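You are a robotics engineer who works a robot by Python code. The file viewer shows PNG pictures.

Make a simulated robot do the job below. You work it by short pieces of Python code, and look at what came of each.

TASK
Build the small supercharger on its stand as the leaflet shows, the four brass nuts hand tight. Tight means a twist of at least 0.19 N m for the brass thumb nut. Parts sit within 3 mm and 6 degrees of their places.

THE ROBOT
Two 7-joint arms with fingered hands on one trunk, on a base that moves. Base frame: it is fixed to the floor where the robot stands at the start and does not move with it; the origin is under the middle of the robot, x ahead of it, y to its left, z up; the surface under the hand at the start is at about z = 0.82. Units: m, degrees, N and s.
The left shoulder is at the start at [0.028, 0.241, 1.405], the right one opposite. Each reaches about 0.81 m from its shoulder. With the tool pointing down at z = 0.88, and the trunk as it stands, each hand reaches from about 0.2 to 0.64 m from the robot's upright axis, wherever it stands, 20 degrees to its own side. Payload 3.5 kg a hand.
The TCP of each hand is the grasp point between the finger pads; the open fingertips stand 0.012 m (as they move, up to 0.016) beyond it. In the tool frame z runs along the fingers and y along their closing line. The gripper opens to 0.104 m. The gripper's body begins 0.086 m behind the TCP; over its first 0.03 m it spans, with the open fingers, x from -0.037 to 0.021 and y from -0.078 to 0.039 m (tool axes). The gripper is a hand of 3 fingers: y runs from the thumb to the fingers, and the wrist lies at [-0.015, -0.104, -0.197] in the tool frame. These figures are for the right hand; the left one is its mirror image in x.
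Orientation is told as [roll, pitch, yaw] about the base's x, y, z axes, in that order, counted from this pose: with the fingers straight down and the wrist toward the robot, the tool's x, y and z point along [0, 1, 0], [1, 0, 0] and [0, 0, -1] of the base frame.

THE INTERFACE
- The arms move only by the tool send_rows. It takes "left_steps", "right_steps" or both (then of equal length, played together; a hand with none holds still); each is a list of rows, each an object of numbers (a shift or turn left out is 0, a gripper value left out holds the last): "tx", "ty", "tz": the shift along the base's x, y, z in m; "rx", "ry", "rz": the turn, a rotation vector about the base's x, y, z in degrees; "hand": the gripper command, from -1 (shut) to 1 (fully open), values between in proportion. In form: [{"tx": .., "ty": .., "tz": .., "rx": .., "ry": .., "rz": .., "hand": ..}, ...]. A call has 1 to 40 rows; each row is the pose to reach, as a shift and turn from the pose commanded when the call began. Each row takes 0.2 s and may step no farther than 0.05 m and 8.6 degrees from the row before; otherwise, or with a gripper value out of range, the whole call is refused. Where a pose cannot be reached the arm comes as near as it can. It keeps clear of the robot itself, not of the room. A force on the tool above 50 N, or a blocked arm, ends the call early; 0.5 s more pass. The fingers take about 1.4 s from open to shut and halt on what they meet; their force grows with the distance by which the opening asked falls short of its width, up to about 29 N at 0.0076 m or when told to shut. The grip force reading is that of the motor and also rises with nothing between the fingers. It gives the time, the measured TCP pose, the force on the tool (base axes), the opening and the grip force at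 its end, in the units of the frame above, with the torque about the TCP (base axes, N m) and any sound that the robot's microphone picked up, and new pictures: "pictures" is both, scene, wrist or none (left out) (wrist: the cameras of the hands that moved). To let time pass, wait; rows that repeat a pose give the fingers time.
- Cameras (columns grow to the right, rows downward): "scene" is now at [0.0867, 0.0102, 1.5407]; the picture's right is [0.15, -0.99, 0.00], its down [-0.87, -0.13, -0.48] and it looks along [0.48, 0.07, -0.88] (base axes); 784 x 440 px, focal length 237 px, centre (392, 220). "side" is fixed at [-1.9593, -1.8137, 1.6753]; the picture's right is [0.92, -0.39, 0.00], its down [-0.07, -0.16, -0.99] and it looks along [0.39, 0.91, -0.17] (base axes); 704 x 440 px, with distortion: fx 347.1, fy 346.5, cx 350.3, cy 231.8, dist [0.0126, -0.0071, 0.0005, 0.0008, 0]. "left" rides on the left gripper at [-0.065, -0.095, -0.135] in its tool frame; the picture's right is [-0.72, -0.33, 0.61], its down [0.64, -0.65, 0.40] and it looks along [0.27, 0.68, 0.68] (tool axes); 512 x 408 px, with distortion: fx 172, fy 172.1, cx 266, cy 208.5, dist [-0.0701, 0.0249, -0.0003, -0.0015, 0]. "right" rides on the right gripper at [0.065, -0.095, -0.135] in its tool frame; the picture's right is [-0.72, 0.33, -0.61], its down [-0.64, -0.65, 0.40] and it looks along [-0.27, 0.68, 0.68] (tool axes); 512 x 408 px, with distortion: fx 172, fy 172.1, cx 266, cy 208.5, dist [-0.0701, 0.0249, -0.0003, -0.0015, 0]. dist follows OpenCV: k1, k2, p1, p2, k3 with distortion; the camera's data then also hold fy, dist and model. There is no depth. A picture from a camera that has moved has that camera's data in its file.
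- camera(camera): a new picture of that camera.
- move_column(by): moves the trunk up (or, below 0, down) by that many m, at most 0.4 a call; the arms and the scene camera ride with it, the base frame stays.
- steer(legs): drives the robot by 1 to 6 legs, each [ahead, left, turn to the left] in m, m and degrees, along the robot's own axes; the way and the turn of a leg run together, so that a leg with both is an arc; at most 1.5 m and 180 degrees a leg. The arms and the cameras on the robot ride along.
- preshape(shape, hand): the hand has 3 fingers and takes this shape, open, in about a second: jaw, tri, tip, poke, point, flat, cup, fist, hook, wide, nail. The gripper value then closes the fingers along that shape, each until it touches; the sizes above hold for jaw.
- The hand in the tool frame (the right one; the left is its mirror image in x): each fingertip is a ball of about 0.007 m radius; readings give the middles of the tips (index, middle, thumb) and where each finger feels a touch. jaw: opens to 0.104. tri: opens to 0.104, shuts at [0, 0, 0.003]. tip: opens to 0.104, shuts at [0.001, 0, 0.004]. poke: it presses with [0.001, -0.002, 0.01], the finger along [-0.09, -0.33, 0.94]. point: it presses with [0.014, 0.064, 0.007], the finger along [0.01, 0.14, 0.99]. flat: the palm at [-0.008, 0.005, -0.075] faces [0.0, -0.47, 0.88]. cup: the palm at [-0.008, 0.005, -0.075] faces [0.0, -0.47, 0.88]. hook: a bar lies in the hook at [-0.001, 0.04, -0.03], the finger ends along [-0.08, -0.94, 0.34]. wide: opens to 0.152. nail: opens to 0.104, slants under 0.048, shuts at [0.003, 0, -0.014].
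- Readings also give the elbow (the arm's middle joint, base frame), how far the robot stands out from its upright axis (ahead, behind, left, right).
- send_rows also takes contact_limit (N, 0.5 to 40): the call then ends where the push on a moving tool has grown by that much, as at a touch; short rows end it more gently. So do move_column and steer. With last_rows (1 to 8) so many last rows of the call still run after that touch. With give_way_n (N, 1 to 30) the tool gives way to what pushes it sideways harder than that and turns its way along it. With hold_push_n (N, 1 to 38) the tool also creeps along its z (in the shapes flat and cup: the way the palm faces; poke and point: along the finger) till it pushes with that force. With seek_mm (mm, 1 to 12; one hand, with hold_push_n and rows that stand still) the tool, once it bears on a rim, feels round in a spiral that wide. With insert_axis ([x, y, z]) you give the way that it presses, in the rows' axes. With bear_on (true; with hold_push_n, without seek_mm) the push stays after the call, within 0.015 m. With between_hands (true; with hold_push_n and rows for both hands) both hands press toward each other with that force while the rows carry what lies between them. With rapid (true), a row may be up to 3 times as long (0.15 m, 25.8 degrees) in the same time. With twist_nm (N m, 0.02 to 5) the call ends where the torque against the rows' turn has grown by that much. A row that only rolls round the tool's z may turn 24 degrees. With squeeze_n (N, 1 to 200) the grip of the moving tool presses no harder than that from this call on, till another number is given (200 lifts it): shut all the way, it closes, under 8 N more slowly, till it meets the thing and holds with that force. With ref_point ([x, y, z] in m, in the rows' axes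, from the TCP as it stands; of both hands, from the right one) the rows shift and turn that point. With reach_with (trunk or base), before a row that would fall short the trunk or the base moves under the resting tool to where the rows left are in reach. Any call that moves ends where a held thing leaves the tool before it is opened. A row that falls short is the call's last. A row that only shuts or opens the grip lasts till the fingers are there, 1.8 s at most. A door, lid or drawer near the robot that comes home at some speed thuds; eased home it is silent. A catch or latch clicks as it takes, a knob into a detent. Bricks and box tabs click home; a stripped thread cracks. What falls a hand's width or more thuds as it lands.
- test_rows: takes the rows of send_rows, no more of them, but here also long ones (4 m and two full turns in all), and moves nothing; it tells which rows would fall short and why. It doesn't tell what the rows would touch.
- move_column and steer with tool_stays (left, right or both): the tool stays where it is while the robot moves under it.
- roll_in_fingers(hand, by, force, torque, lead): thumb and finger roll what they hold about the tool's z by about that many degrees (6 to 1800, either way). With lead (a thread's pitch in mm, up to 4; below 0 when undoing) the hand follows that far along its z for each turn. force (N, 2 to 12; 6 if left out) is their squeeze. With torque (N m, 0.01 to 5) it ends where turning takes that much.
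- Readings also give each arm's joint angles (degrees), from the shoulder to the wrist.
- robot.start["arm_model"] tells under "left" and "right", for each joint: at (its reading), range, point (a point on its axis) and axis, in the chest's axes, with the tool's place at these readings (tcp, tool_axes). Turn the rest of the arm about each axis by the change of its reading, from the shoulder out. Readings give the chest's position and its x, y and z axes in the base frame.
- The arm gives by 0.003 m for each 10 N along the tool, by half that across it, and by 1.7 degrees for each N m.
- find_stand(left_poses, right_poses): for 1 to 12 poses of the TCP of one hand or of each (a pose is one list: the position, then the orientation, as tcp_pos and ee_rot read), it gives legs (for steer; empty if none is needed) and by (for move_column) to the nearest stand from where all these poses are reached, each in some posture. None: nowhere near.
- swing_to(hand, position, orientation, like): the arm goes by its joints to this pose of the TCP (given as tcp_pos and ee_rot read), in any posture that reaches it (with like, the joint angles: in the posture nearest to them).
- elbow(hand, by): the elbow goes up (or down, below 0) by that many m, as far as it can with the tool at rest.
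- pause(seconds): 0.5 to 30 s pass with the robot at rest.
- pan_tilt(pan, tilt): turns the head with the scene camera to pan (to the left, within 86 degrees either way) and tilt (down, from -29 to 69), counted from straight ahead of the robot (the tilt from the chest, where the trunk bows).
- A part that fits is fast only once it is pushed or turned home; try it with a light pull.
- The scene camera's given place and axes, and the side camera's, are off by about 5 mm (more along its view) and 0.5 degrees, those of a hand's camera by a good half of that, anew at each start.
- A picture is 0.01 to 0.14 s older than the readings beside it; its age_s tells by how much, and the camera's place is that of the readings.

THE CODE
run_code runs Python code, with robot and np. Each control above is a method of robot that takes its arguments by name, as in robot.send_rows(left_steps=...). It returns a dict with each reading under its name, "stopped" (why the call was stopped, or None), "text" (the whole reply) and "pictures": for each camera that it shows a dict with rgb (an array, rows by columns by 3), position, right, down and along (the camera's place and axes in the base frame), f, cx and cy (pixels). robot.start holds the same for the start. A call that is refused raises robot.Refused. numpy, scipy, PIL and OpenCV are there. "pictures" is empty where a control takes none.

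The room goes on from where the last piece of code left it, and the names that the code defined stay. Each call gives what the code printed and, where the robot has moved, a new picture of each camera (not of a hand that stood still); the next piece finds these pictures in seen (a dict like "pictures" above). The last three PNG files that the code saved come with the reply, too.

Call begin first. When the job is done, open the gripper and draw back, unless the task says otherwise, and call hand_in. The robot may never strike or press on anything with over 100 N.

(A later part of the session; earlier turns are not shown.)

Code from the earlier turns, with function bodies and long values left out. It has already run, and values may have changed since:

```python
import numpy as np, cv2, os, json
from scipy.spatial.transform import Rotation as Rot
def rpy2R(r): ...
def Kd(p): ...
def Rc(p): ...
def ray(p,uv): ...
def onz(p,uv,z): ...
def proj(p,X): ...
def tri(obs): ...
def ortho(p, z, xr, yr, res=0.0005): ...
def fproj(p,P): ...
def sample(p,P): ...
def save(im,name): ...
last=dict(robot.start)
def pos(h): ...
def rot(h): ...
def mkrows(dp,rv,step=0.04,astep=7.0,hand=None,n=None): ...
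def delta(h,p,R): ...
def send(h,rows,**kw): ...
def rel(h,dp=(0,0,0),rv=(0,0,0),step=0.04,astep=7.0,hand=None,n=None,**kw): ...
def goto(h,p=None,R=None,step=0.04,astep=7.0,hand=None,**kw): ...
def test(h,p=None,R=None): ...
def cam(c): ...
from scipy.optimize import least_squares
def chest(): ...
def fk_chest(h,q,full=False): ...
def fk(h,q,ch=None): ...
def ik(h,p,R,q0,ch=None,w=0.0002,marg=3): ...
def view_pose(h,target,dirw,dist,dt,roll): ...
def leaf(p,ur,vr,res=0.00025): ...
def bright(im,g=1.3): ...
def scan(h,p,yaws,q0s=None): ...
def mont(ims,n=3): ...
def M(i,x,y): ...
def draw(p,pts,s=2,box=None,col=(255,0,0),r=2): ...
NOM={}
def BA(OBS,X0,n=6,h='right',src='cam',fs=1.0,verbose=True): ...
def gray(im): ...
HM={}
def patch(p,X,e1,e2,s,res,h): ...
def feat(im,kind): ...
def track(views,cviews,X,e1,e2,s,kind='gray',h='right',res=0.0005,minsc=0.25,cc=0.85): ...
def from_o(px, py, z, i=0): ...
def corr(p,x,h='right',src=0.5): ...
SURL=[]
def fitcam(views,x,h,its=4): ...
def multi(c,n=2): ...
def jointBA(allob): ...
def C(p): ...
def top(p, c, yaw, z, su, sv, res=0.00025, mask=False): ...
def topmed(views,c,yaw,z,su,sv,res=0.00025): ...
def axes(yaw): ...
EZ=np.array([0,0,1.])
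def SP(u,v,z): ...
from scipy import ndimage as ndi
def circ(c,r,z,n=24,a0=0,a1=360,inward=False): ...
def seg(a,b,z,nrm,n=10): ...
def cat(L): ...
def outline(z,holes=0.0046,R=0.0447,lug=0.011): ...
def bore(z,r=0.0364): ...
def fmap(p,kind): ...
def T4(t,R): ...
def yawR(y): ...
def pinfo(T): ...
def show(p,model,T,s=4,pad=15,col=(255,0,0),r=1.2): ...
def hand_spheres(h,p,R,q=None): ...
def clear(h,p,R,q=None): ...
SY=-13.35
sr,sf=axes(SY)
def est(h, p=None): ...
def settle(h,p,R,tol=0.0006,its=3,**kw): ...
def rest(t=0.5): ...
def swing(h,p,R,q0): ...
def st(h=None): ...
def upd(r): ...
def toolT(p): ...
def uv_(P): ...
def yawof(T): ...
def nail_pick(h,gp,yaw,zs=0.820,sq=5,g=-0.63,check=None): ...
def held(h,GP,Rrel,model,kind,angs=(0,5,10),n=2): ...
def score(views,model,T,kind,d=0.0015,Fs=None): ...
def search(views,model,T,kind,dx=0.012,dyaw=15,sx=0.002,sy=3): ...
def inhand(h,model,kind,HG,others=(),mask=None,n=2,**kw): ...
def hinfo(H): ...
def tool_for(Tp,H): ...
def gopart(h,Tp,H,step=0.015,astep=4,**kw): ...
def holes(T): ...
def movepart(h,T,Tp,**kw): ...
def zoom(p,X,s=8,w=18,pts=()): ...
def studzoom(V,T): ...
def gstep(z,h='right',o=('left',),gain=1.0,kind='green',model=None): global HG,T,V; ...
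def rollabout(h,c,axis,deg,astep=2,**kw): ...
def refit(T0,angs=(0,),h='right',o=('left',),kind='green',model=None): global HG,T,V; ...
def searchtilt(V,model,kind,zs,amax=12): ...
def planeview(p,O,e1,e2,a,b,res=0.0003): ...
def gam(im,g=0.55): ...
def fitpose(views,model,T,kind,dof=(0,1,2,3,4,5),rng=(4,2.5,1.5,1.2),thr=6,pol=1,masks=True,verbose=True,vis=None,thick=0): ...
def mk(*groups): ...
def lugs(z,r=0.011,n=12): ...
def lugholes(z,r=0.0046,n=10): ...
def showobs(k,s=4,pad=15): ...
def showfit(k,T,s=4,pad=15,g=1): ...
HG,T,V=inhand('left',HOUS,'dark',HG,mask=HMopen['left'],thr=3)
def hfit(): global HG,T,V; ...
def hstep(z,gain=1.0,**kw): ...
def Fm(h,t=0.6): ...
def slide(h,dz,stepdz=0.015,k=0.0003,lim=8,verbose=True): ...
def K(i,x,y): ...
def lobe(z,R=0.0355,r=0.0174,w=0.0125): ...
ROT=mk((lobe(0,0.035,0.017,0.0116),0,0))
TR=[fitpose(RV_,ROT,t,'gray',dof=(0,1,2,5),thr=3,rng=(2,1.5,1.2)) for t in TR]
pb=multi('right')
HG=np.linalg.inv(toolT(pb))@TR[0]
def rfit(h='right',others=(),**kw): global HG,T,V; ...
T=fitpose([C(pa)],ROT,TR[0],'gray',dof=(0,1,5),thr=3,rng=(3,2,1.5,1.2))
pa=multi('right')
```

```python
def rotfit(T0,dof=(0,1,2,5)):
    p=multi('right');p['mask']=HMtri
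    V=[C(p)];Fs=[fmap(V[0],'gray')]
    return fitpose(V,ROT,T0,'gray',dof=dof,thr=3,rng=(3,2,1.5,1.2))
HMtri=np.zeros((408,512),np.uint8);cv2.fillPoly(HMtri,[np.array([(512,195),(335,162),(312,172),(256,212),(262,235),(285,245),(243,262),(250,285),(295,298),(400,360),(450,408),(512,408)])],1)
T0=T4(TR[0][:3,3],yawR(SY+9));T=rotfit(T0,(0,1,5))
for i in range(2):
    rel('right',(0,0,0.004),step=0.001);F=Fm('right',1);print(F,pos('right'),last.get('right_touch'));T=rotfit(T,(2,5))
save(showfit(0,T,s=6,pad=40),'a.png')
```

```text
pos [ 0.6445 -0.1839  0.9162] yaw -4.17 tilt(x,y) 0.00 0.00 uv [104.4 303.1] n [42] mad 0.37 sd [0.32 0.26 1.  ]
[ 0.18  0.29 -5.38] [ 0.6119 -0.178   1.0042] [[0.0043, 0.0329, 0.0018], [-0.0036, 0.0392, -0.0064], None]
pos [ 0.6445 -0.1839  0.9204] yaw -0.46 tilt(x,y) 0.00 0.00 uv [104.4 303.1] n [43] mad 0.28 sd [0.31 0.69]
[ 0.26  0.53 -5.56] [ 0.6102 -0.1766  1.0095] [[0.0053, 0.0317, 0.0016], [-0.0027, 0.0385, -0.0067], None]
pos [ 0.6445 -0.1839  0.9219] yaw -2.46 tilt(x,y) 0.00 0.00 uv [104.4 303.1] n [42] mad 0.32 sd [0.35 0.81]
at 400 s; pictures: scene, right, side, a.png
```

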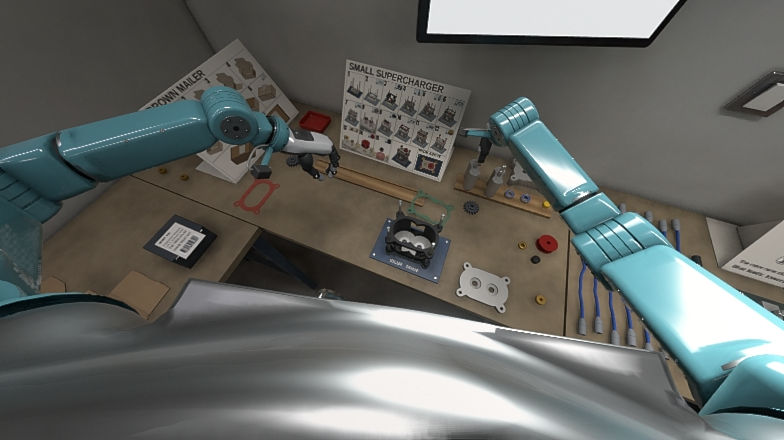

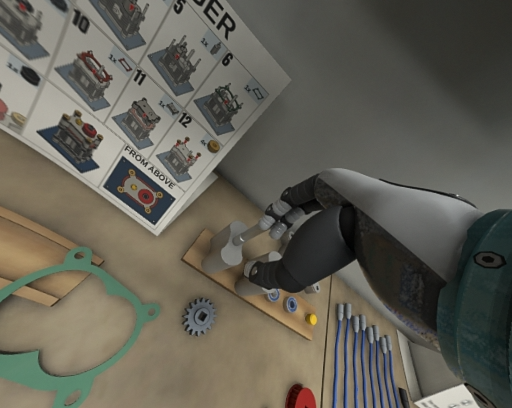

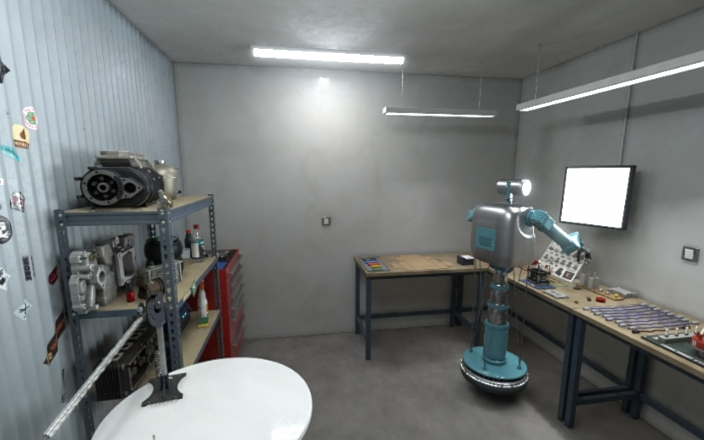

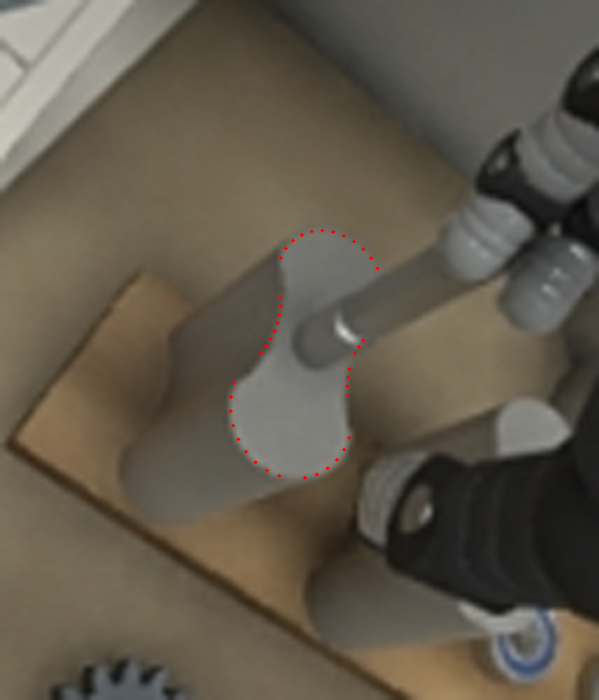

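```python
for i in range(5):
    rel('right',(0,0,-0.002),step=0.001);F=Fm('right');print(F,pos('right'))
    if F[2]>-2.5:break
T=rotfit(T4(TR[0][:3,3],yawR(-3)),(0,1,5))
r=upd(robot.preshape(shape='point',hand='right'));rest(1);st('right');print(last['right_fingertips'])
T=rotfit(T,(0,1,5))
save(draw(fitpose.obs[0][0],ROT[0]@T[:3,:3].T+T[:3,3],5,(170,160,320,310),r=1.2),'a.png')
```

```text
[ 0.01  0.7  -5.16] [ 0.6107 -0.1754  1.0052]
[-0.18  0.14 -4.43] [ 0.6107 -0.1761  1.0048]
[ 0.3  -0.03 -2.98] [ 0.6109 -0.1761  1.005 ]
[-0.28 -0.22  0.65] [ 0.6112 -0.1761  1.0039]
pos [ 0.6452 -0.1838  0.9162] yaw -1.68 tilt(x,y) 0.00 0.00 uv [104.2 303.8] n [43] mad 0.31 sd [0.24 0.21 0.68]
right [0.6105, -0.1766, 1.0031] [-0.1, -0.2, -13.5] F [0.4, 0.4, 0.6] Fm [0.0, 0.17, 0.1] M [0.01, -0.01, 0.0] w 0.0003 g 0.0 touch None q [49, 16, -46, 69, 14, -72, 50] stop None
[[0.0138, 0.063, 0.0001], [-0.0096, -0.0072, -0.0583], [0.0177, 0.0305, -0.0275]]
pos [ 0.6458 -0.1847  0.9162] yaw -2.36 tilt(x,y) 0.00 0.00 uv [104.9 304.5] n [41] mad 0.28 sd [0.19 0.17 0.63]
at 408 s; pictures: scene, right, side, a.png
```

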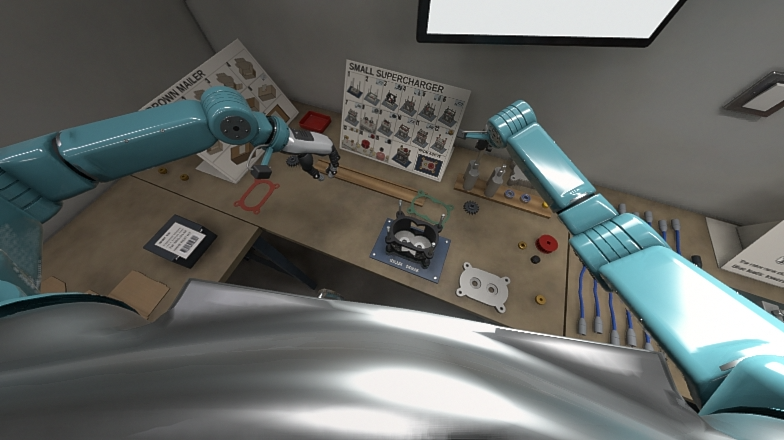

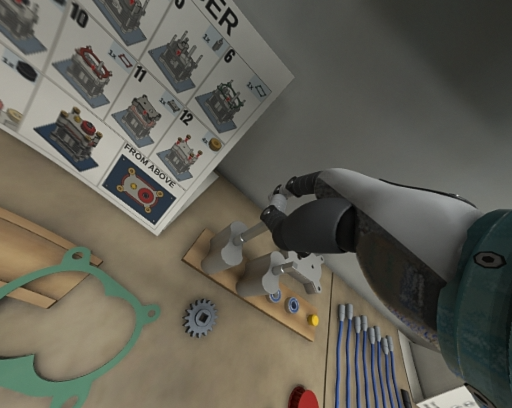

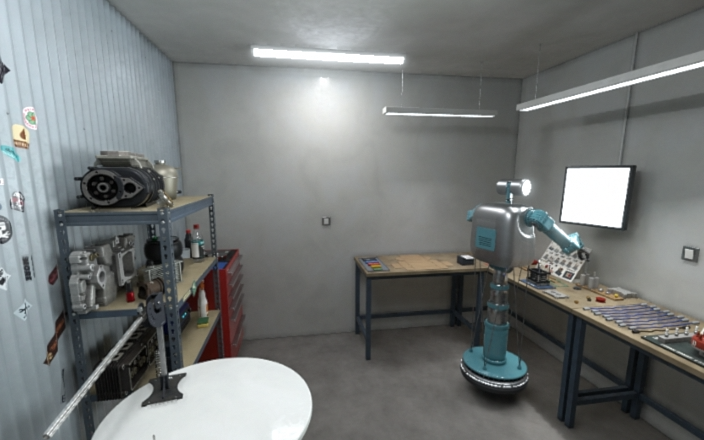

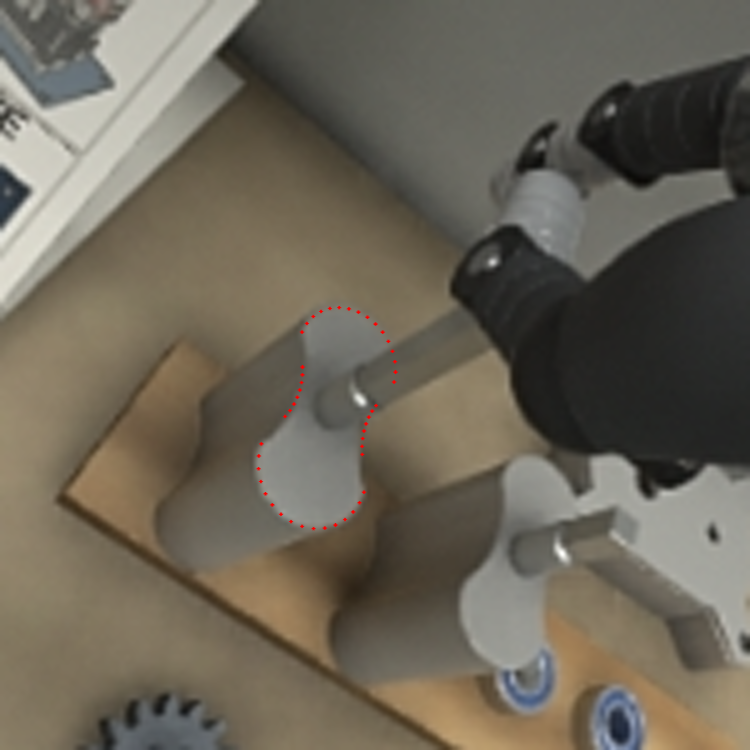

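```python
TR[0]=T
rel('right',(0,0,0.05),step=0.015)
upd(robot.preshape(shape='tip',hand='right'));send('right',[{'hand':-0.45}])
def tip_pick(h,gp,R,sq=20,above=0.035,g=None):
    R=np.array(R,float);R=rpy2R(R) if R.shape==(3,) else R
    if g is not None: send(h,[{'hand':g}])
    goto(h,gp-R[:,2]*(above+0.01),R,step=0.025);settle(h,gp-R[:,2]*above,R,tol=0.001,its=2)
    rel(h,R[:,2]*(above-0.002),step=0.006,contact_limit=4)
    if last['stopped']: st(h);return False
    e=settle(h,gp,R,its=4);print('settle',e[0])
    pa=multi(h)
    send(h,[{'hand':-1}]*3,squeeze_n=sq);st(h);print(last[h+'_fingertips'])
    return pa
gp=np.r_[TR[0][:2,3],0.994];Rg=rpy2R([0,0,yawof(TR[0])])
pa=tip_pick('right',gp,Rg,sq=20)
pb=multi('right');T=fitpose([C(pb)],ROT,TR[0],'gray',dof=(0,1,5),thr=3,rng=(3,2,1.5,1.2));HG=np.linalg.inv(toolT(pb))@T;print(hinfo(HG))
rel('right',(0,0,0.007),step=0.002);print(Fm('right',1.5));st('right');print(last['right_fingertips'])
rfit(dof=(2,5));rest(2);rfit(dof=(2,5))
save(mont([draw(C(p),[],5,(170,180,320,330)) for p in(pa,V[0])],2),'a.png')
```

```text
goto err [ 0.0009 -0.0028 -0.0026] [ 0.1 -0.1 -0.3]
settle [ 0.0001 -0.0011  0.0007]
right [0.6457, -0.1836, 0.9946] [0.2, -0.2, -2.7] F [0.8, -0.1, 0.4] Fm [0.17, -0.02, -0.08] M [0.06, -0.01, 0.01] w 0.0046 g 19.9 touch [[-0.0001, 0.0041, 0.0036], None, [-0.0017, -0.0049, 0.0021]] q [53, 14, -44, 54, 22, -58, 32] stop None
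[[0.0013, 0.0079, 0.0043], [-0.0091, -0.0036, -0.0565], [-0.0021, -0.0103, 0.0018]]
pos [ 0.6456 -0.1862  0.9162] yaw 11.20 tilt(x,y) 0.00 0.00 uv [106.4 304.7] n [44] mad 0.36 sd [0.18 0.2  0.74]
inhand t [-2.5 -0.6 77.6] rot [  0.29  -0.2  -13.83]
[-0.01  0.09 -5.07]
right [0.6459, -0.1844, 1.0012] [0.1, -0.2, -2.7] F [-0.1, 0.0, -5.8] Fm [-0.01, 0.09, -5.07] M [-0.03, -0.04, 0.01] w 0.0044 g 19.6 touch [[0.0012, 0.0056, 0.0032], None, [0.0017, -0.0048, 0.0035]] q [54, 14, -44, 56, 22, -60, 32] stop None
[[0.0017, 0.0086, 0.0045], [-0.009, -0.0019, -0.0592], [0.0009, -0.0103, 0.003]]
pos [ 0.6453 -0.1869  0.9234] yaw -1.74 tilt(x,y) 0.07 0.09 uv [107.2 304.5] n [23] mad 0.17 sd [0.21 0.44]
inhand t [-2.5 -0.6 78.2] rot [ 0.29 -0.22 -0.9 ]
pos [ 0.6453 -0.187   0.9204] yaw -9.81 tilt(x,y) 0.03 0.09 uv [107.2 304.6] n [34] mad 0.50 sd [1.1  1.18]
inhand t [-2.5 -0.6 81.1] rot [ 0.29 -0.24  7.17]
at 425 s; pictures: scene, right, side, a.png
```

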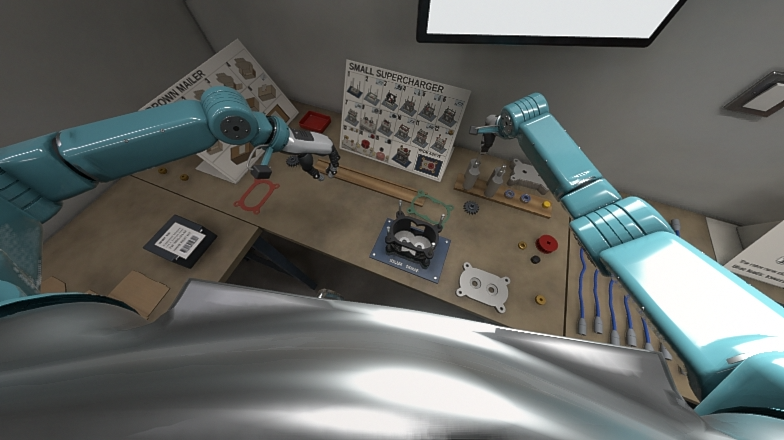

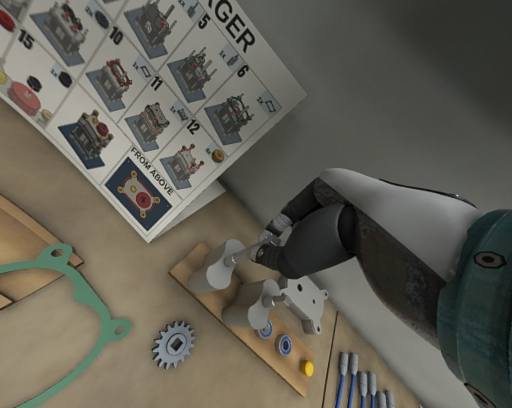

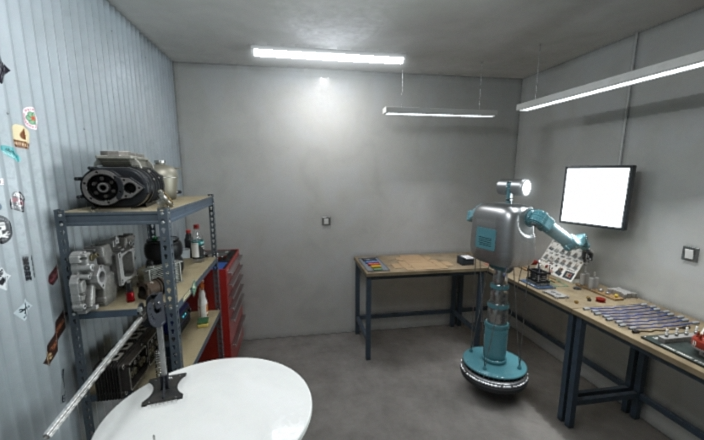

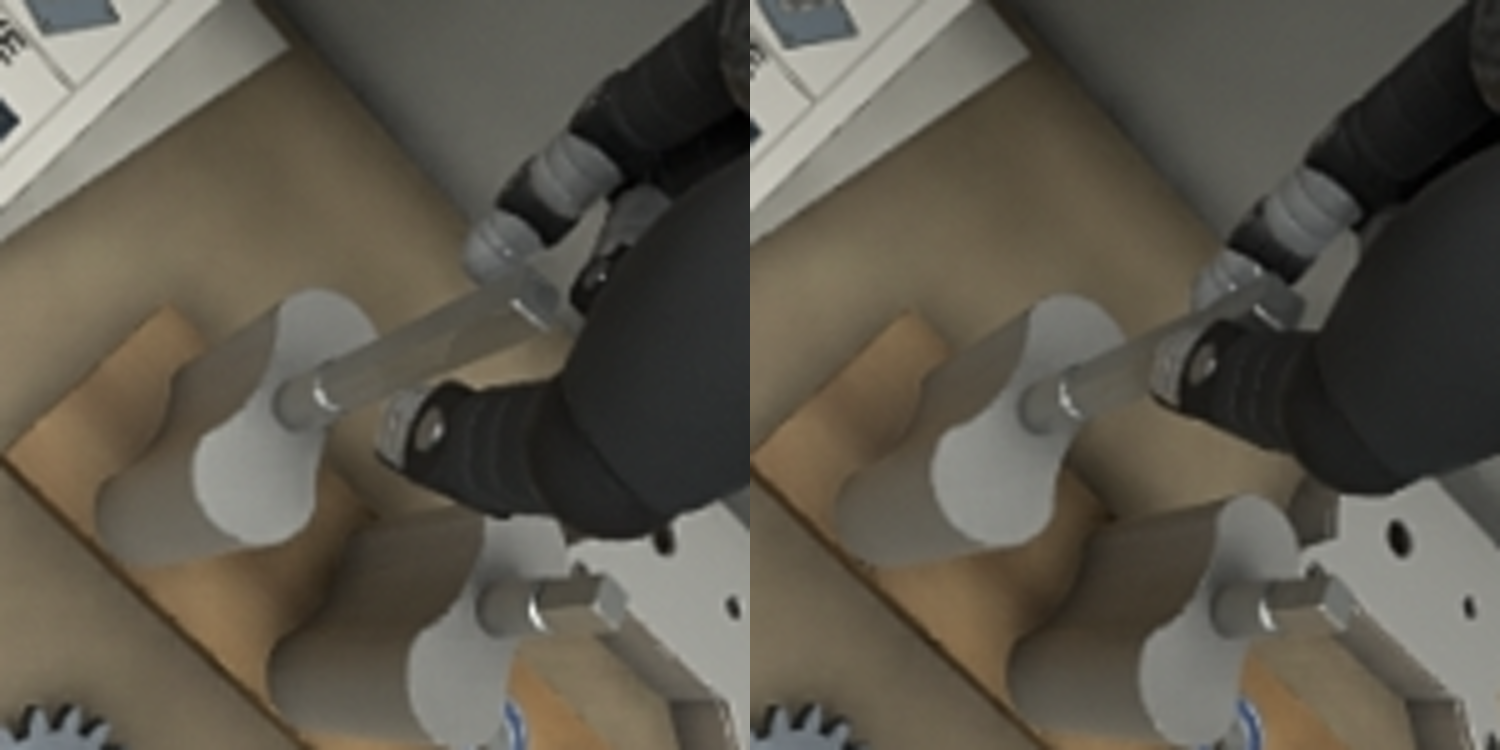

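```python
def rfit2(dof=(0,1,2,5),h='right',others=(),verbose=True):
    global HG,T,V
    p=multi(h);V=[C(p)]+[C(multi(o)) for o in others];Tt=toolT(p);T0=Tt@HG
    Fs=[fmap(v,'gray') for v in V];c=[]
    for a in (-12,-6,0,6,12):
        U=T0.copy();U[:3,:3]=U[:3,:3]@Rot.from_euler('z',a,degrees=True).as_matrix()
        U=fitpose(V,ROT,U,'gray',dof=dof,thr=3,rng=(3,2,1.5,1.2),verbose=False);c.append((score(V,ROT,U,'gray',Fs=Fs,d=0.001),U))
    T=fitpose(V,ROT,max(c,key=lambda x:x[0])[1],'gray',dof=dof,thr=3,rng=(1.5,1.2),verbose=verbose);HG=np.linalg.inv(Tt)@T
    print(hinfo(HG),last.get(h+'_touch'),last[h+'_finger_force'])
HG[2,3]=0.078
rfit2((0,1,5));rest(3);rfit2((0,1,5))
send('right',[{'hand':-1}]*2,squeeze_n=13);rfit2((0,1,5))
for d in([0.002,0,0],[-0.004,0,0],[0.002,0.002,0],[0,-0.004,0],[0,0.002,0]):
    rel('right',d,step=0.01)
rest(1);rfit2((0,1,5));rfit2();st('right');print(last['right_fingertips'])
save(showfit(0,T,s=6,pad=40),'a.png')
```

```text
pos [ 0.6451 -0.1847  0.9235] yaw -6.23 tilt(x,y) 0.03 0.09 uv [105.  303.8] n [45] mad 0.51 sd [0.29 0.3  1.36]
inhand t [-0.2 -0.9 78. ] rot [ 0.3  -0.23  3.59] [[0.0008, 0.0048, 0.0043], None, [0.0013, -0.0057, 0.0027]] 20.5
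pos [ 0.6451 -0.1847  0.9235] yaw -6.51 tilt(x,y) 0.03 0.09 uv [105.  303.9] n [44] mad 0.46 sd [0.3  0.25 1.12]
inhand t [-0.1 -0.9 78. ] rot [ 0.3  -0.23  3.87] [[0.0011, 0.0058, 0.0044], None, [0.0012, -0.0055, 0.003]] 19.6
pos [ 0.645  -0.1869  0.9234] yaw 18.06 tilt(x,y) 0.03 0.10 uv [107.2 304.3] n [44] mad 0.35 sd [0.19 0.19 0.67]
inhand t [-2.5 -0.8 78. ] rot [  0.3  -0.2 -20.7] [[0.0005, 0.0044, 0.004], None, [-0.0026, -0.006, 0.002]] 13.7
pos [ 0.6443 -0.1839  0.9217] yaw -1.93 tilt(x,y) 0.08 0.06 uv [104.4 302.9] n [44] mad 0.43 sd [0.25 0.27 0.92]
inhand t [-0.2 -2.  78. ] rot [ 0.27 -0.23 -0.75] [[0.0018, 0.0037, 0.0042], None, [0.0019, -0.0056, 0.0029]] 12.8
pos [ 0.6423 -0.1821  0.9267] yaw -1.89 tilt(x,y) 0.07 0.07 uv [103.1 300.5] n [41] mad 0.32 sd [0.95 0.78 2.31 0.64]
inhand t [ 1.5 -4.1 73. ] rot [ 0.25 -0.25 -0.79] [[0.0018, 0.0037, 0.0042], None, [0.0019, -0.0056, 0.0029]] 12.8
right [0.6461, -0.1837, 1.0001] [0.1, -0.2, -2.7] F [0.0, -0.7, -5.8] Fm [0.16, 0.21, -5.13] M [0.0, 0.0, -0.02] w 0.0055 g 12.8 touch [[0.0018, 0.0037, 0.0042], None, [0.0019, -0.0056, 0.0029]] q [54, 14, -46, 55, 23, -59, 33] stop None
[[0.0013, 0.0086, 0.0046], [-0.0091, -0.0023, -0.06], [0.0017, -0.0114, 0.003]]
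at 433 s; pictures: scene, side, a.png
```

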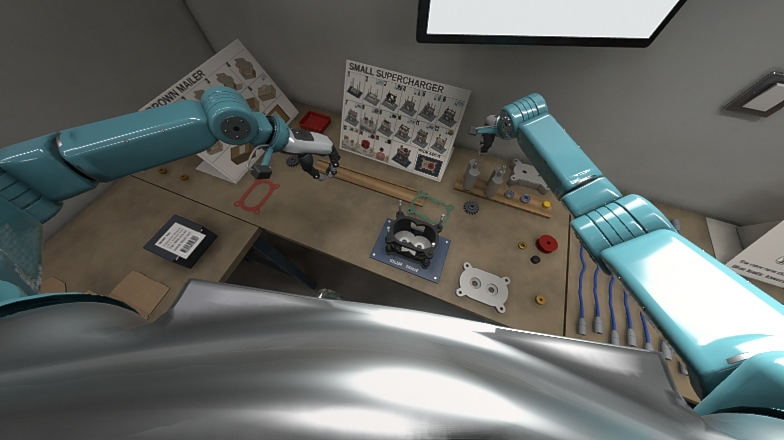

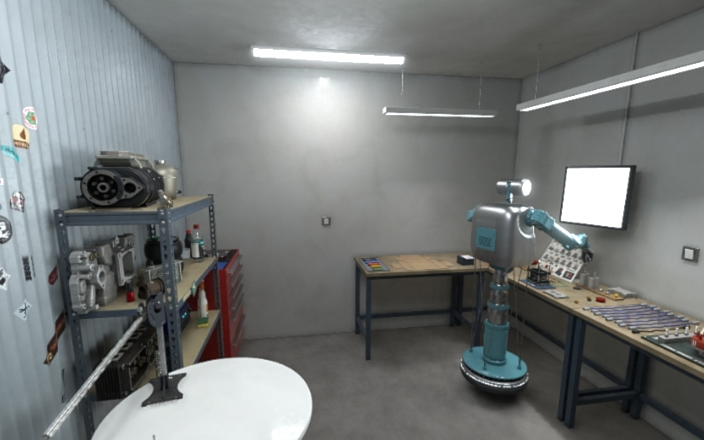

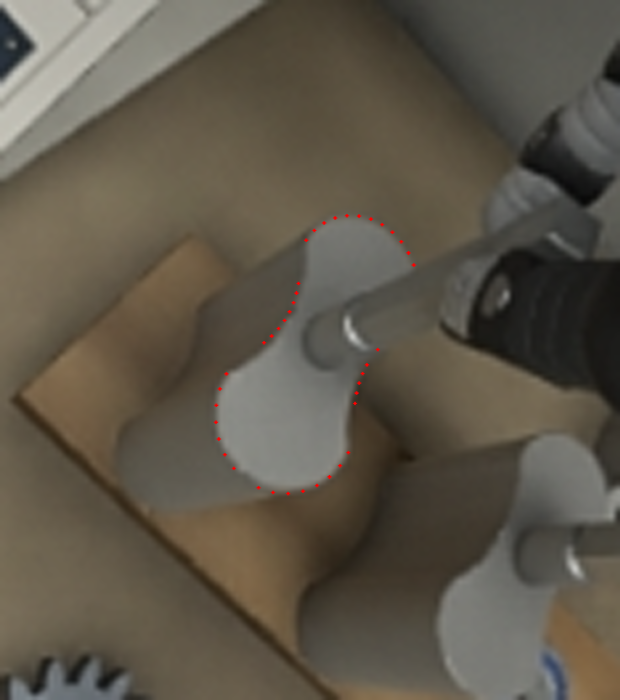

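```python
HG[:3,3]=[-0.0002,-0.001,0.078]
def smooth(h,dp,rv=(0,0,0),vmax=0.008,amax=2.5,**kw):
    dp=np.array(dp,float);rv=np.array(rv,float)
    n=int(max(3,np.ceil(1.3*np.linalg.norm(dp)/vmax),np.ceil(1.3*np.linalg.norm(rv)/amax)))
    if n>40:
        k=int(np.ceil(n/40))
        for i in range(k):
            r=smooth(h,dp/k,rv/k,vmax,amax,**kw)
            if r['stopped']:break
        return r
    w=np.minimum(1,np.minimum(np.arange(1,n+1),np.arange(n,0,-1))/max(1,0.3*n));f=np.cumsum(w)/w.sum()
    rows=[dict(zip(['tx','ty','tz','rx','ry','rz'],[float(x) for x in np.r_[dp*a,rv*a]])) for a in f]
    return send(h,rows,**kw)
def sgo(h,p,R=None,**kw):
    dp,rv=delta(h,p,R);return smooth(h,dp,rv,**kw)
smooth('right',(0,0,0.03),vmax=0.004);rfit2((0,1,5))
assert not last['stopped']
sgo('right',SP(0.13,0.17,1.06),[0,0,30]);rfit2((0,1,5));st('right')
assert not last['stopped']
sgo('right',SP(0.15,0.0,1.125),[0,0,SY+90]);rfit2((0,1,5));st('right')
pl=multi('left');save(mont([show(V[0],ROT,T,s=5,pad=50),show(C(pl),ROT,T,s=5,pad=50)],2),'a.png')
```

```text
pos [ 0.6414 -0.1819  0.9523] yaw -12.21 tilt(x,y) 0.05 0.08 uv [103.1 299.6] n [41] mad 0.27 sd [0.14 0.14 0.67]
inhand t [ 3.  -3.7 78. ] rot [ 0.24 -0.27  9.52] [[0.0021, 0.0054, 0.0035], None, [0.0012, -0.0049, 0.0036]] 12.7
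pos [ 0.5083 -0.179   0.9813] yaw 30.77 tilt(x,y) 0.11 0.62 uv [131.  169.4] n [39] mad 0.34 sd [0.19 0.17 0.72]
inhand t [ 1.1 -2.1 78. ] rot [ 0.18 -0.33 -0.93] [[0.0005, 0.0046, 0.004], None, [0.0009, -0.0052, 0.0027]] 12.7
right [0.5098, -0.1787, 1.0592] [-0.2, 0.2, 29.8] F [-0.2, -0.4, -5.8] Fm None M [-0.01, 0.01, 0.02] w 0.0062 g 12.7 touch [[0.0005, 0.0046, 0.004], None, [0.0009, -0.0052, 0.0027]] q [43, 38, -44, 101, 46, -69, 13] stop None
pos [ 0.3395 -0.1599  1.0483] yaw 77.52 tilt(x,y) -0.25 0.32 uv [151.5   0.8] n [39] mad 0.29 sd [0.18 0.17 0.6 ]
inhand t [-0.9 -2.4 78. ] rot [ 0.15 -0.36 -0.81] [[0.0011, 0.0043, 0.0045], None, [0.0003, -0.0061, 0.0029]] 13.4
right [0.3385, -0.1576, 1.1255] [0.1, 0.2, 76.7] F [-0.8, -0.8, -5.3] Fm None M [0.02, -0.03, 0.0] w 0.0062 g 13.4 touch [[0.0011, 0.0043, 0.0045], None, [0.0003, -0.0061, 0.0029]] q [40, 54, -40, 129, 81, -74, -18] stop None
at 446 s; pictures: scene, right, side, a.png
```

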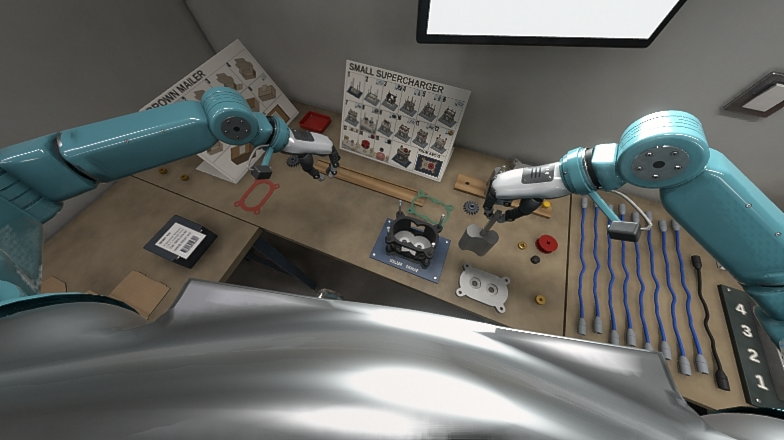

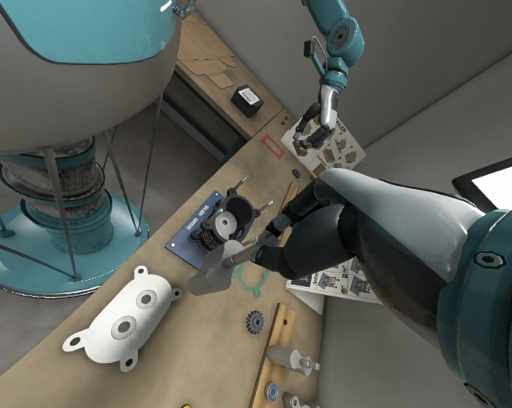

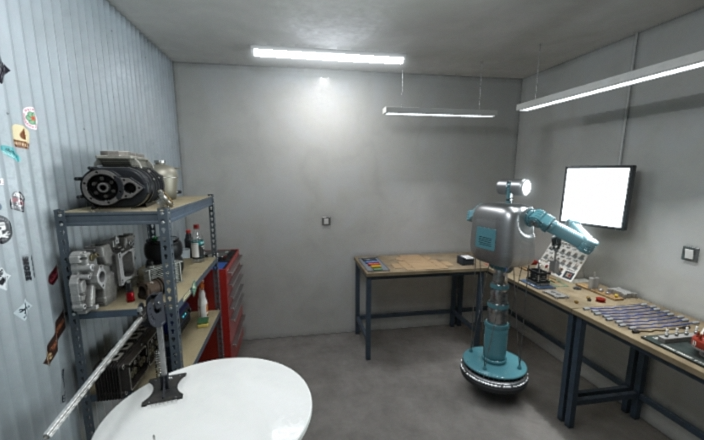

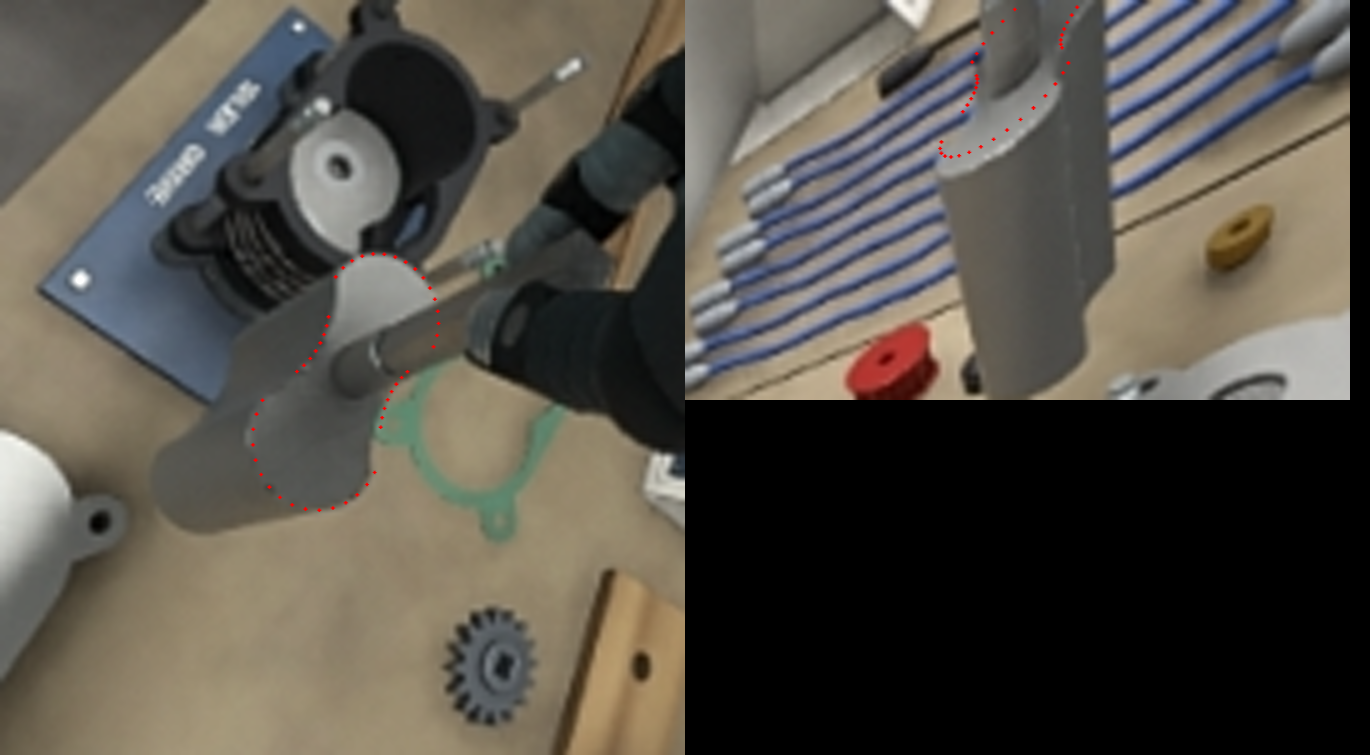

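```python
def vcam(h,p,R):
    R=np.array(R,float);R=rpy2R(R) if R.shape==(3,) else R
    pc=dict(position=np.array(p)+R@NOM[h][0],f=172,fy=172.1,cx=266,cy=208.5,dist=SURL[0]['dist']);pc['right'],pc['down'],pc['along']=(R@NOM[h][1]).T;return pc
pL,rL=[0.43,0.13,0.97],[0,-35,-70]
print(test('left',pL,rL),clear('left',pL,rL),vcam('left',pL,rL)['position'],fproj(vcam('left',pL,rL),np.array([T[:3,3],T[:3,3]-[0,0,0.09],SP(0.024,0,0.93),SP(0.024,0,1.03)])))
goto('left',pL,rL,step=0.025);st('left')
pl=multi('left');save(draw(C(pl),ROT[0]@T[:3,:3].T+T[:3,3],3,(230,40,460,280),r=1.2),'a.png')
```

```text
every row is in reach
left fingertips at the last pose, as now bent (base frame): [[0.428, 0.117, 0.973], [0.444, 0.123, 0.973], [0.427, 0.138, 0.961]] {'studs': (0.076, 0), 'leaf': (0.295, 0)} [0.3164 0.2546 1.0269] [[317.5128 104.4035]
 [344.7881 138.2851]
 [343.7669 176.7948]
 [304.0734 129.1975]]
left [0.4288, 0.1293, 0.969] [-0.1, -35.2, -69.6] F [-0.1, -0.1, 0.4] Fm None M [-0.03, 0.01, 0.0] w 0.007 g 0.0 touch None q [24, 44, -48, 85, 130, -38, -94] stop None
at 448 s; pictures: scene, left, side, a.png
```

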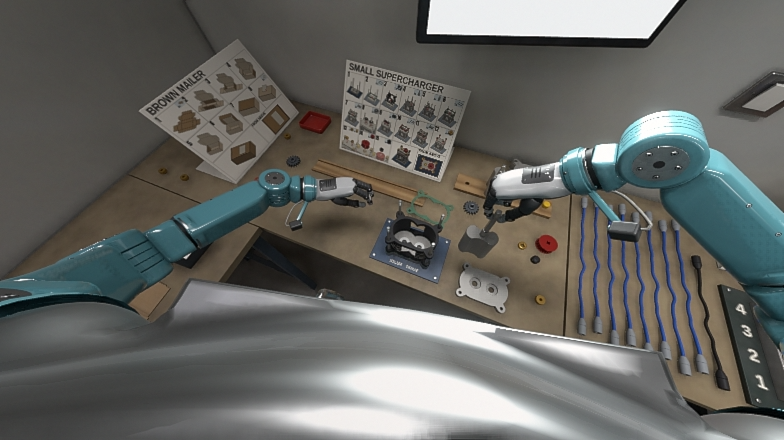

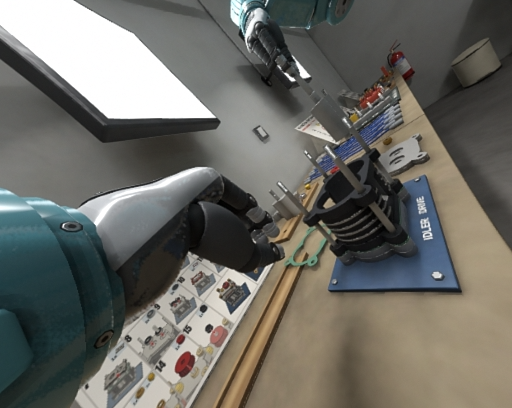

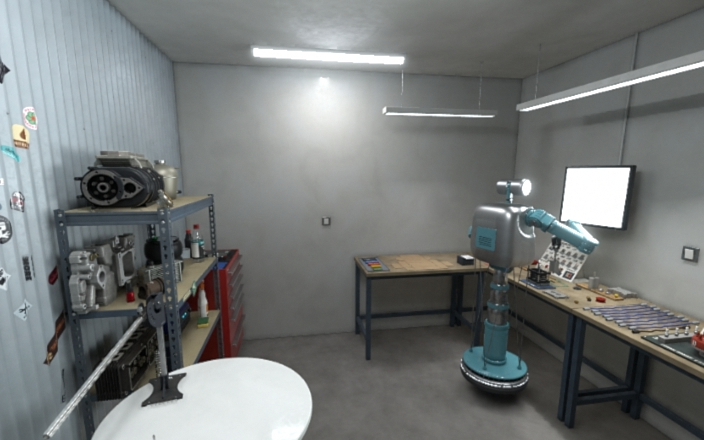

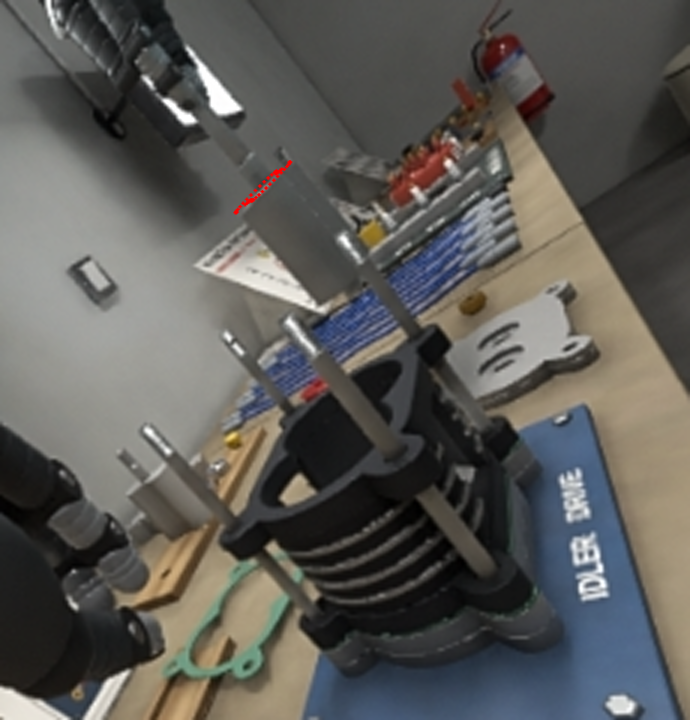

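```python
sgo('right',SP(0.018,0.0,1.125),[0,0,SY+90],vmax=0.006);rest(1);rfit2((0,1,5));st('right')
pl=multi('left')
pL,rL=[0.45,0.09,1.04],[0,-5,-50]
print(test('left',pL,rL),clear('left',pL,rL))
goto('left',pL,rL,step=0.025);pl2=multi('left')
O=np.r_[T[:2,3],0]
def sideview(p,O,a=(-0.05,0.05),b=(0.92,1.15),res=0.0003):
    d=O-p['position'];d[2]=0;d/=np.linalg.norm(d);e=np.array([d[1],-d[0],0]);im=planeview(p,np.r_[O[:2],0],e,EZ,a,b,res).copy()
    for z in np.arange(np.ceil(b[0]*100)/100,b[1],0.01):
        y=int((b[1]-z)/res);cv2.line(im,(0,y),(12,y),(255,255,0),1);cv2.putText(im,'%.2f'%z,(14,y+4),0,0.35,(255,255,0),1)
    x=int(-a[0]/res);im[::6,x]=(255,0,0);return im
save(mont([sideview(C(pl),O),sideview(C(pl2),O),sideview(V[0],O)],3),'a.png')
```

```text
pos [ 0.3688 -0.0305  1.047 ] yaw 82.72 tilt(x,y) -0.41 -0.06 uv [18.8 -0.6] n [37] mad 0.27 sd [0.17 0.15 0.57]
inhand t [ 2.4 -3.3 78. ] rot [ 0.13 -0.34 -5.61] [[0.0015, 0.0052, 0.0037], None, [0.0021, -0.0052, 0.0028]] 12.7
right [0.371, -0.0287, 1.125] [0.0, -0.3, 77.1] F [0.3, 0.1, -5.6] Fm [0.07, 0.1, -5.37] M [0.01, -0.03, 0.04] w 0.0056 g 12.7 touch [[0.0015, 0.0052, 0.0037], None, [0.0021, -0.0052, 0.0028]] q [51, 29, -53, 117, 67, -80, -6] stop None
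every row is in reach
left fingertips at the last pose, as now bent (base frame): [[0.453, 0.078, 1.038], [0.466, 0.089, 1.038], [0.443, 0.099, 1.037]] {'studs': (0.067, 0), 'leaf': (0.284, 2)}
at 457 s; pictures: scene, right, left, side, a.png
```

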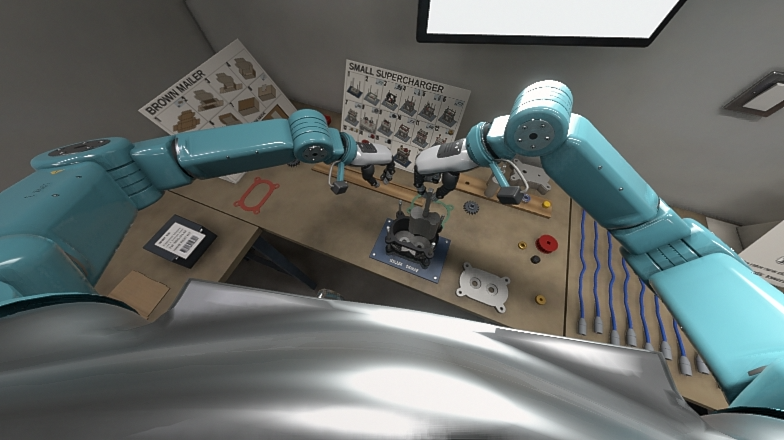

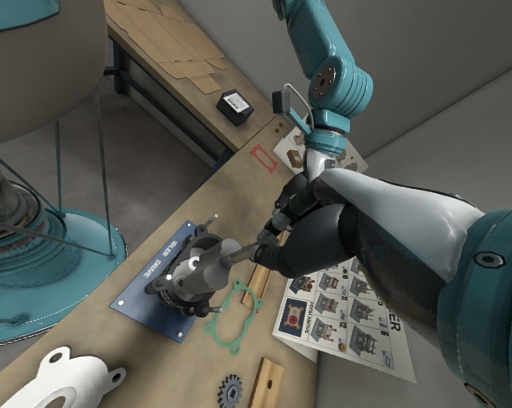

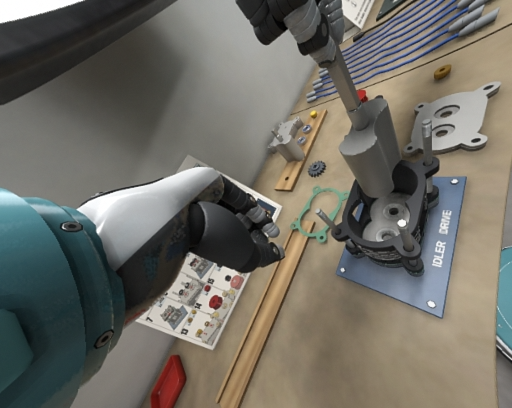

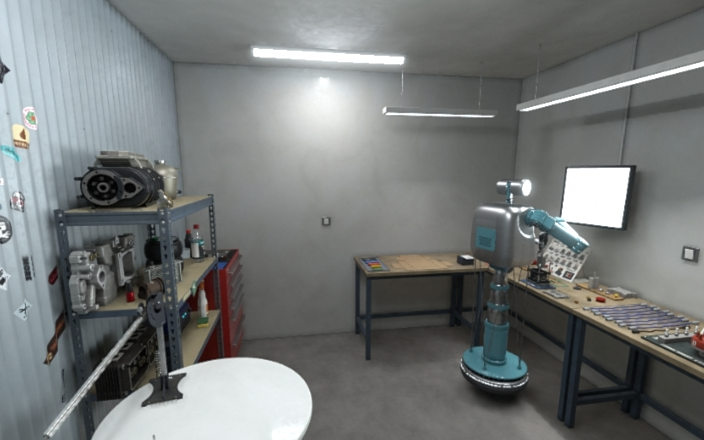

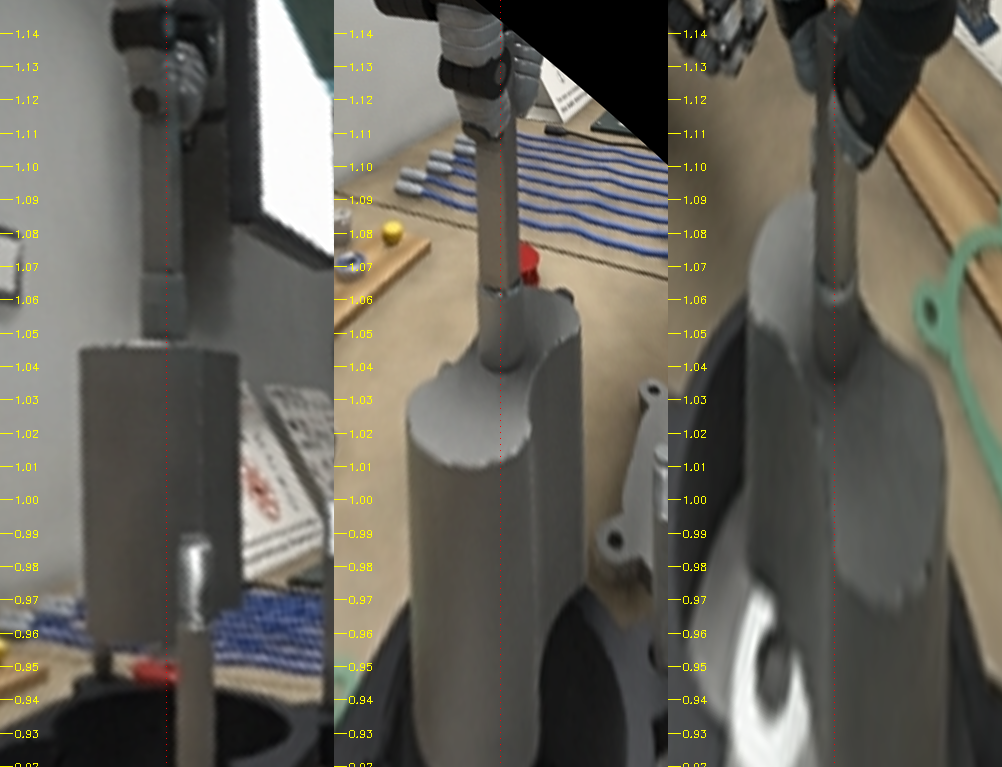

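```python
def fitgen(views,gen,T,kind,dof=(0,1,2,3,4,5),rng=(3,2,1.5,1.2),thr=3,verbose=True,camfree=0.0):
    # gen(cam position in part frame) -> P,N,Tg,pol ; optional per-view camera shift with prior camfree (m)
    T=T.copy();dof=list(dof);Fs=[fmap(p,kind) for p in views];nv=len(views);nd=len(dof)
    for rg in rng:
        obs=[]
        for p,F in zip(views,Fs):
            P0,N0,G0,pol=gen(T[:3,:3].T@(np.array(p['position'])-T[:3,3]))
            P=P0@T[:3,:3].T+T[:3,3];N=N0@T[:3,:3].T;tg=G0@T[:3,:3].T;pol=np.asarray(pol)[:,None]
            uv=fproj(p,P);dn=fproj(p,P+N*2e-4)-uv;dt=fproj(p,P+tg*2e-4)-uv
            n=np.c_[dt[:,1],-dt[:,0]];n/=np.linalg.norm(n,axis=1)[:,None]+1e-12;n*=np.sign((n*dn).sum(1))[:,None]
            H,W=F.shape;ok=(uv.min(1)>3)&(uv[:,0]<W-4)&(uv[:,1]<H-4)
            mk_=p.get('mask',HM.get(p.get('h')))
            if mk_ is not None: ok&=mk_[np.clip(uv[:,1],0,H-1).astype(int),np.clip(uv[:,0],0,W-1).astype(int)]==0
            s=np.arange(-rg-0.5,rg+0.51,0.125);Q=uv[:,None,:]+n[:,None,:]*s[None,:,None]
            v=ndi.map_coordinates(F,[Q[...,1],Q[...,0]],order=3,mode='nearest')
            g=v[:,:-8]-v[:,8:];g=np.where(pol==0,np.abs(g),g*pol);sm=s[4:-4]
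            j=g.argmax(1);ok&=(g.max(1)>thr)&(j>0)&(j<len(sm)-1)
            obs.append((p,P0[ok],(uv+n*sm[j][:,None])[ok],n[ok]))
        def mkT(x):
            d=np.zeros(6);d[dof]=x[:nd];return T4(T[:3,3]+d[:3],Rot.from_rotvec(d[3:]).as_matrix()@T[:3,:3])
        def f(x):
            U=mkT(x);r=[((fproj(p,P@U[:3,:3].T+U[:3,3])-e)*n).sum(1)+x[nd+i] for i,(p,P,e,n) in enumerate(obs) if len(P)]
            return np.concatenate(r+[x[nd:]*2.0])
        s=least_squares(f,np.zeros(nd+nv),loss='cauchy',f_scale=max(0.25,rg/5),x_scale=np.r_[np.array([1e-3]*3+[2e-2]*3)[dof],np.ones(nv)]);T=mkT(s.x)
    mad=1.48*np.median(abs(s.fun));sd=(np.sqrt(np.diag(np.linalg.pinv(s.jac.T@s.jac)))*mad)[:nd]
    if verbose: print(pinfo(T),'uv',(uv_(T[:3,3])[:2]*1000).round(1),'n',[len(o[1]) for o in obs],'mad %.2f'%mad,'sd',(sd*np.array([1e3]*3+[57.3]*3)[dof]).round(2))
    fitpose.obs=obs;fitgen.q=sum((abs(s.fun[:-nv])<0.4));return T
def flat(L,pol=0):
    P,N=cat(L);return P,N,np.cross(EZ,N),np.full(len(P),pol)
def cyl(c,ctr,r,z0,z1,n=10,pol=0,keep=None):
    d=c[:2]-np.array(ctr);D=np.linalg.norm(d);out=[]
    if D>r*1.05:
      for s in(1,-1):
        a=np.arctan2(d[1],d[0])+s*np.arccos(r/D);nn=np.array([np.cos(a),np.sin(a),0])
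        if keep is not None and not keep(nn): continue
        P=np.r_[ctr,0]+r*nn+np.linspace(z0,z1,n)[:,None]*EZ;out.append((P,np.tile(nn,(n,1)),np.tile(EZ,(n,1)),np.full(n,pol)))
    return out
def facing(c,part,sign=1):
    P,N,G,po=part;k=sign*((c-P)*N).sum(1)>0;return P[k],N[k],G[k],po[k]
def join(L): return tuple(np.concatenate([x[i] for x in L]) for i in range(4))
def rotgen(zlow=-0.078):
    def gen(c):
        L=[flat(lobe(0,0.035,0.017,0.0116))]
        for s in(1,-1): L+=cyl(c,(0,s*0.018),0.017,max(zlow,-0.075),-0.004,14,keep=lambda nn:nn[1]*s>-0.15)
        L+=cyl(c,(0,0),0.0062,0.003,0.018,4)
        if zlow<=-0.078: L.append(facing(c,flat(lobe(-0.078,0.035,0.017,0.0116)[:2])))
        return join(L)
    return gen
V=[V[0],C(pl2)]
T=fitgen(V,rotgen(),T,'gray');print('stub',uv_(T[:3,3]-0.09*T[:3,2]))
T=fitgen(V+[C(pl)],rotgen(),T,'gray');print('stub',uv_(T[:3,3]-0.09*T[:3,2]))
save(mont([showfit(i,T,s=6) for i in range(3)],3),'a.png')
```

```text
pos [ 0.3699 -0.0294  1.0434] yaw 82.12 tilt(x,y) 1.11 0.31 uv [17.5  0.2] n [84, 61] mad 0.37 sd [0.15 0.15 0.24 0.18 0.21 0.48]
stub [ 0.0184 -0.0014  0.9534]
pos [ 0.3697 -0.0294  1.0438] yaw 81.78 tilt(x,y) 1.03 0.58 uv [17.5 -0. ] n [84, 54, 75] mad 0.37 sd [0.11 0.14 0.16 0.2  0.16 0.39]
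stub [ 0.0188 -0.0014  0.9538]
at 457 s; pictures: a.png
```

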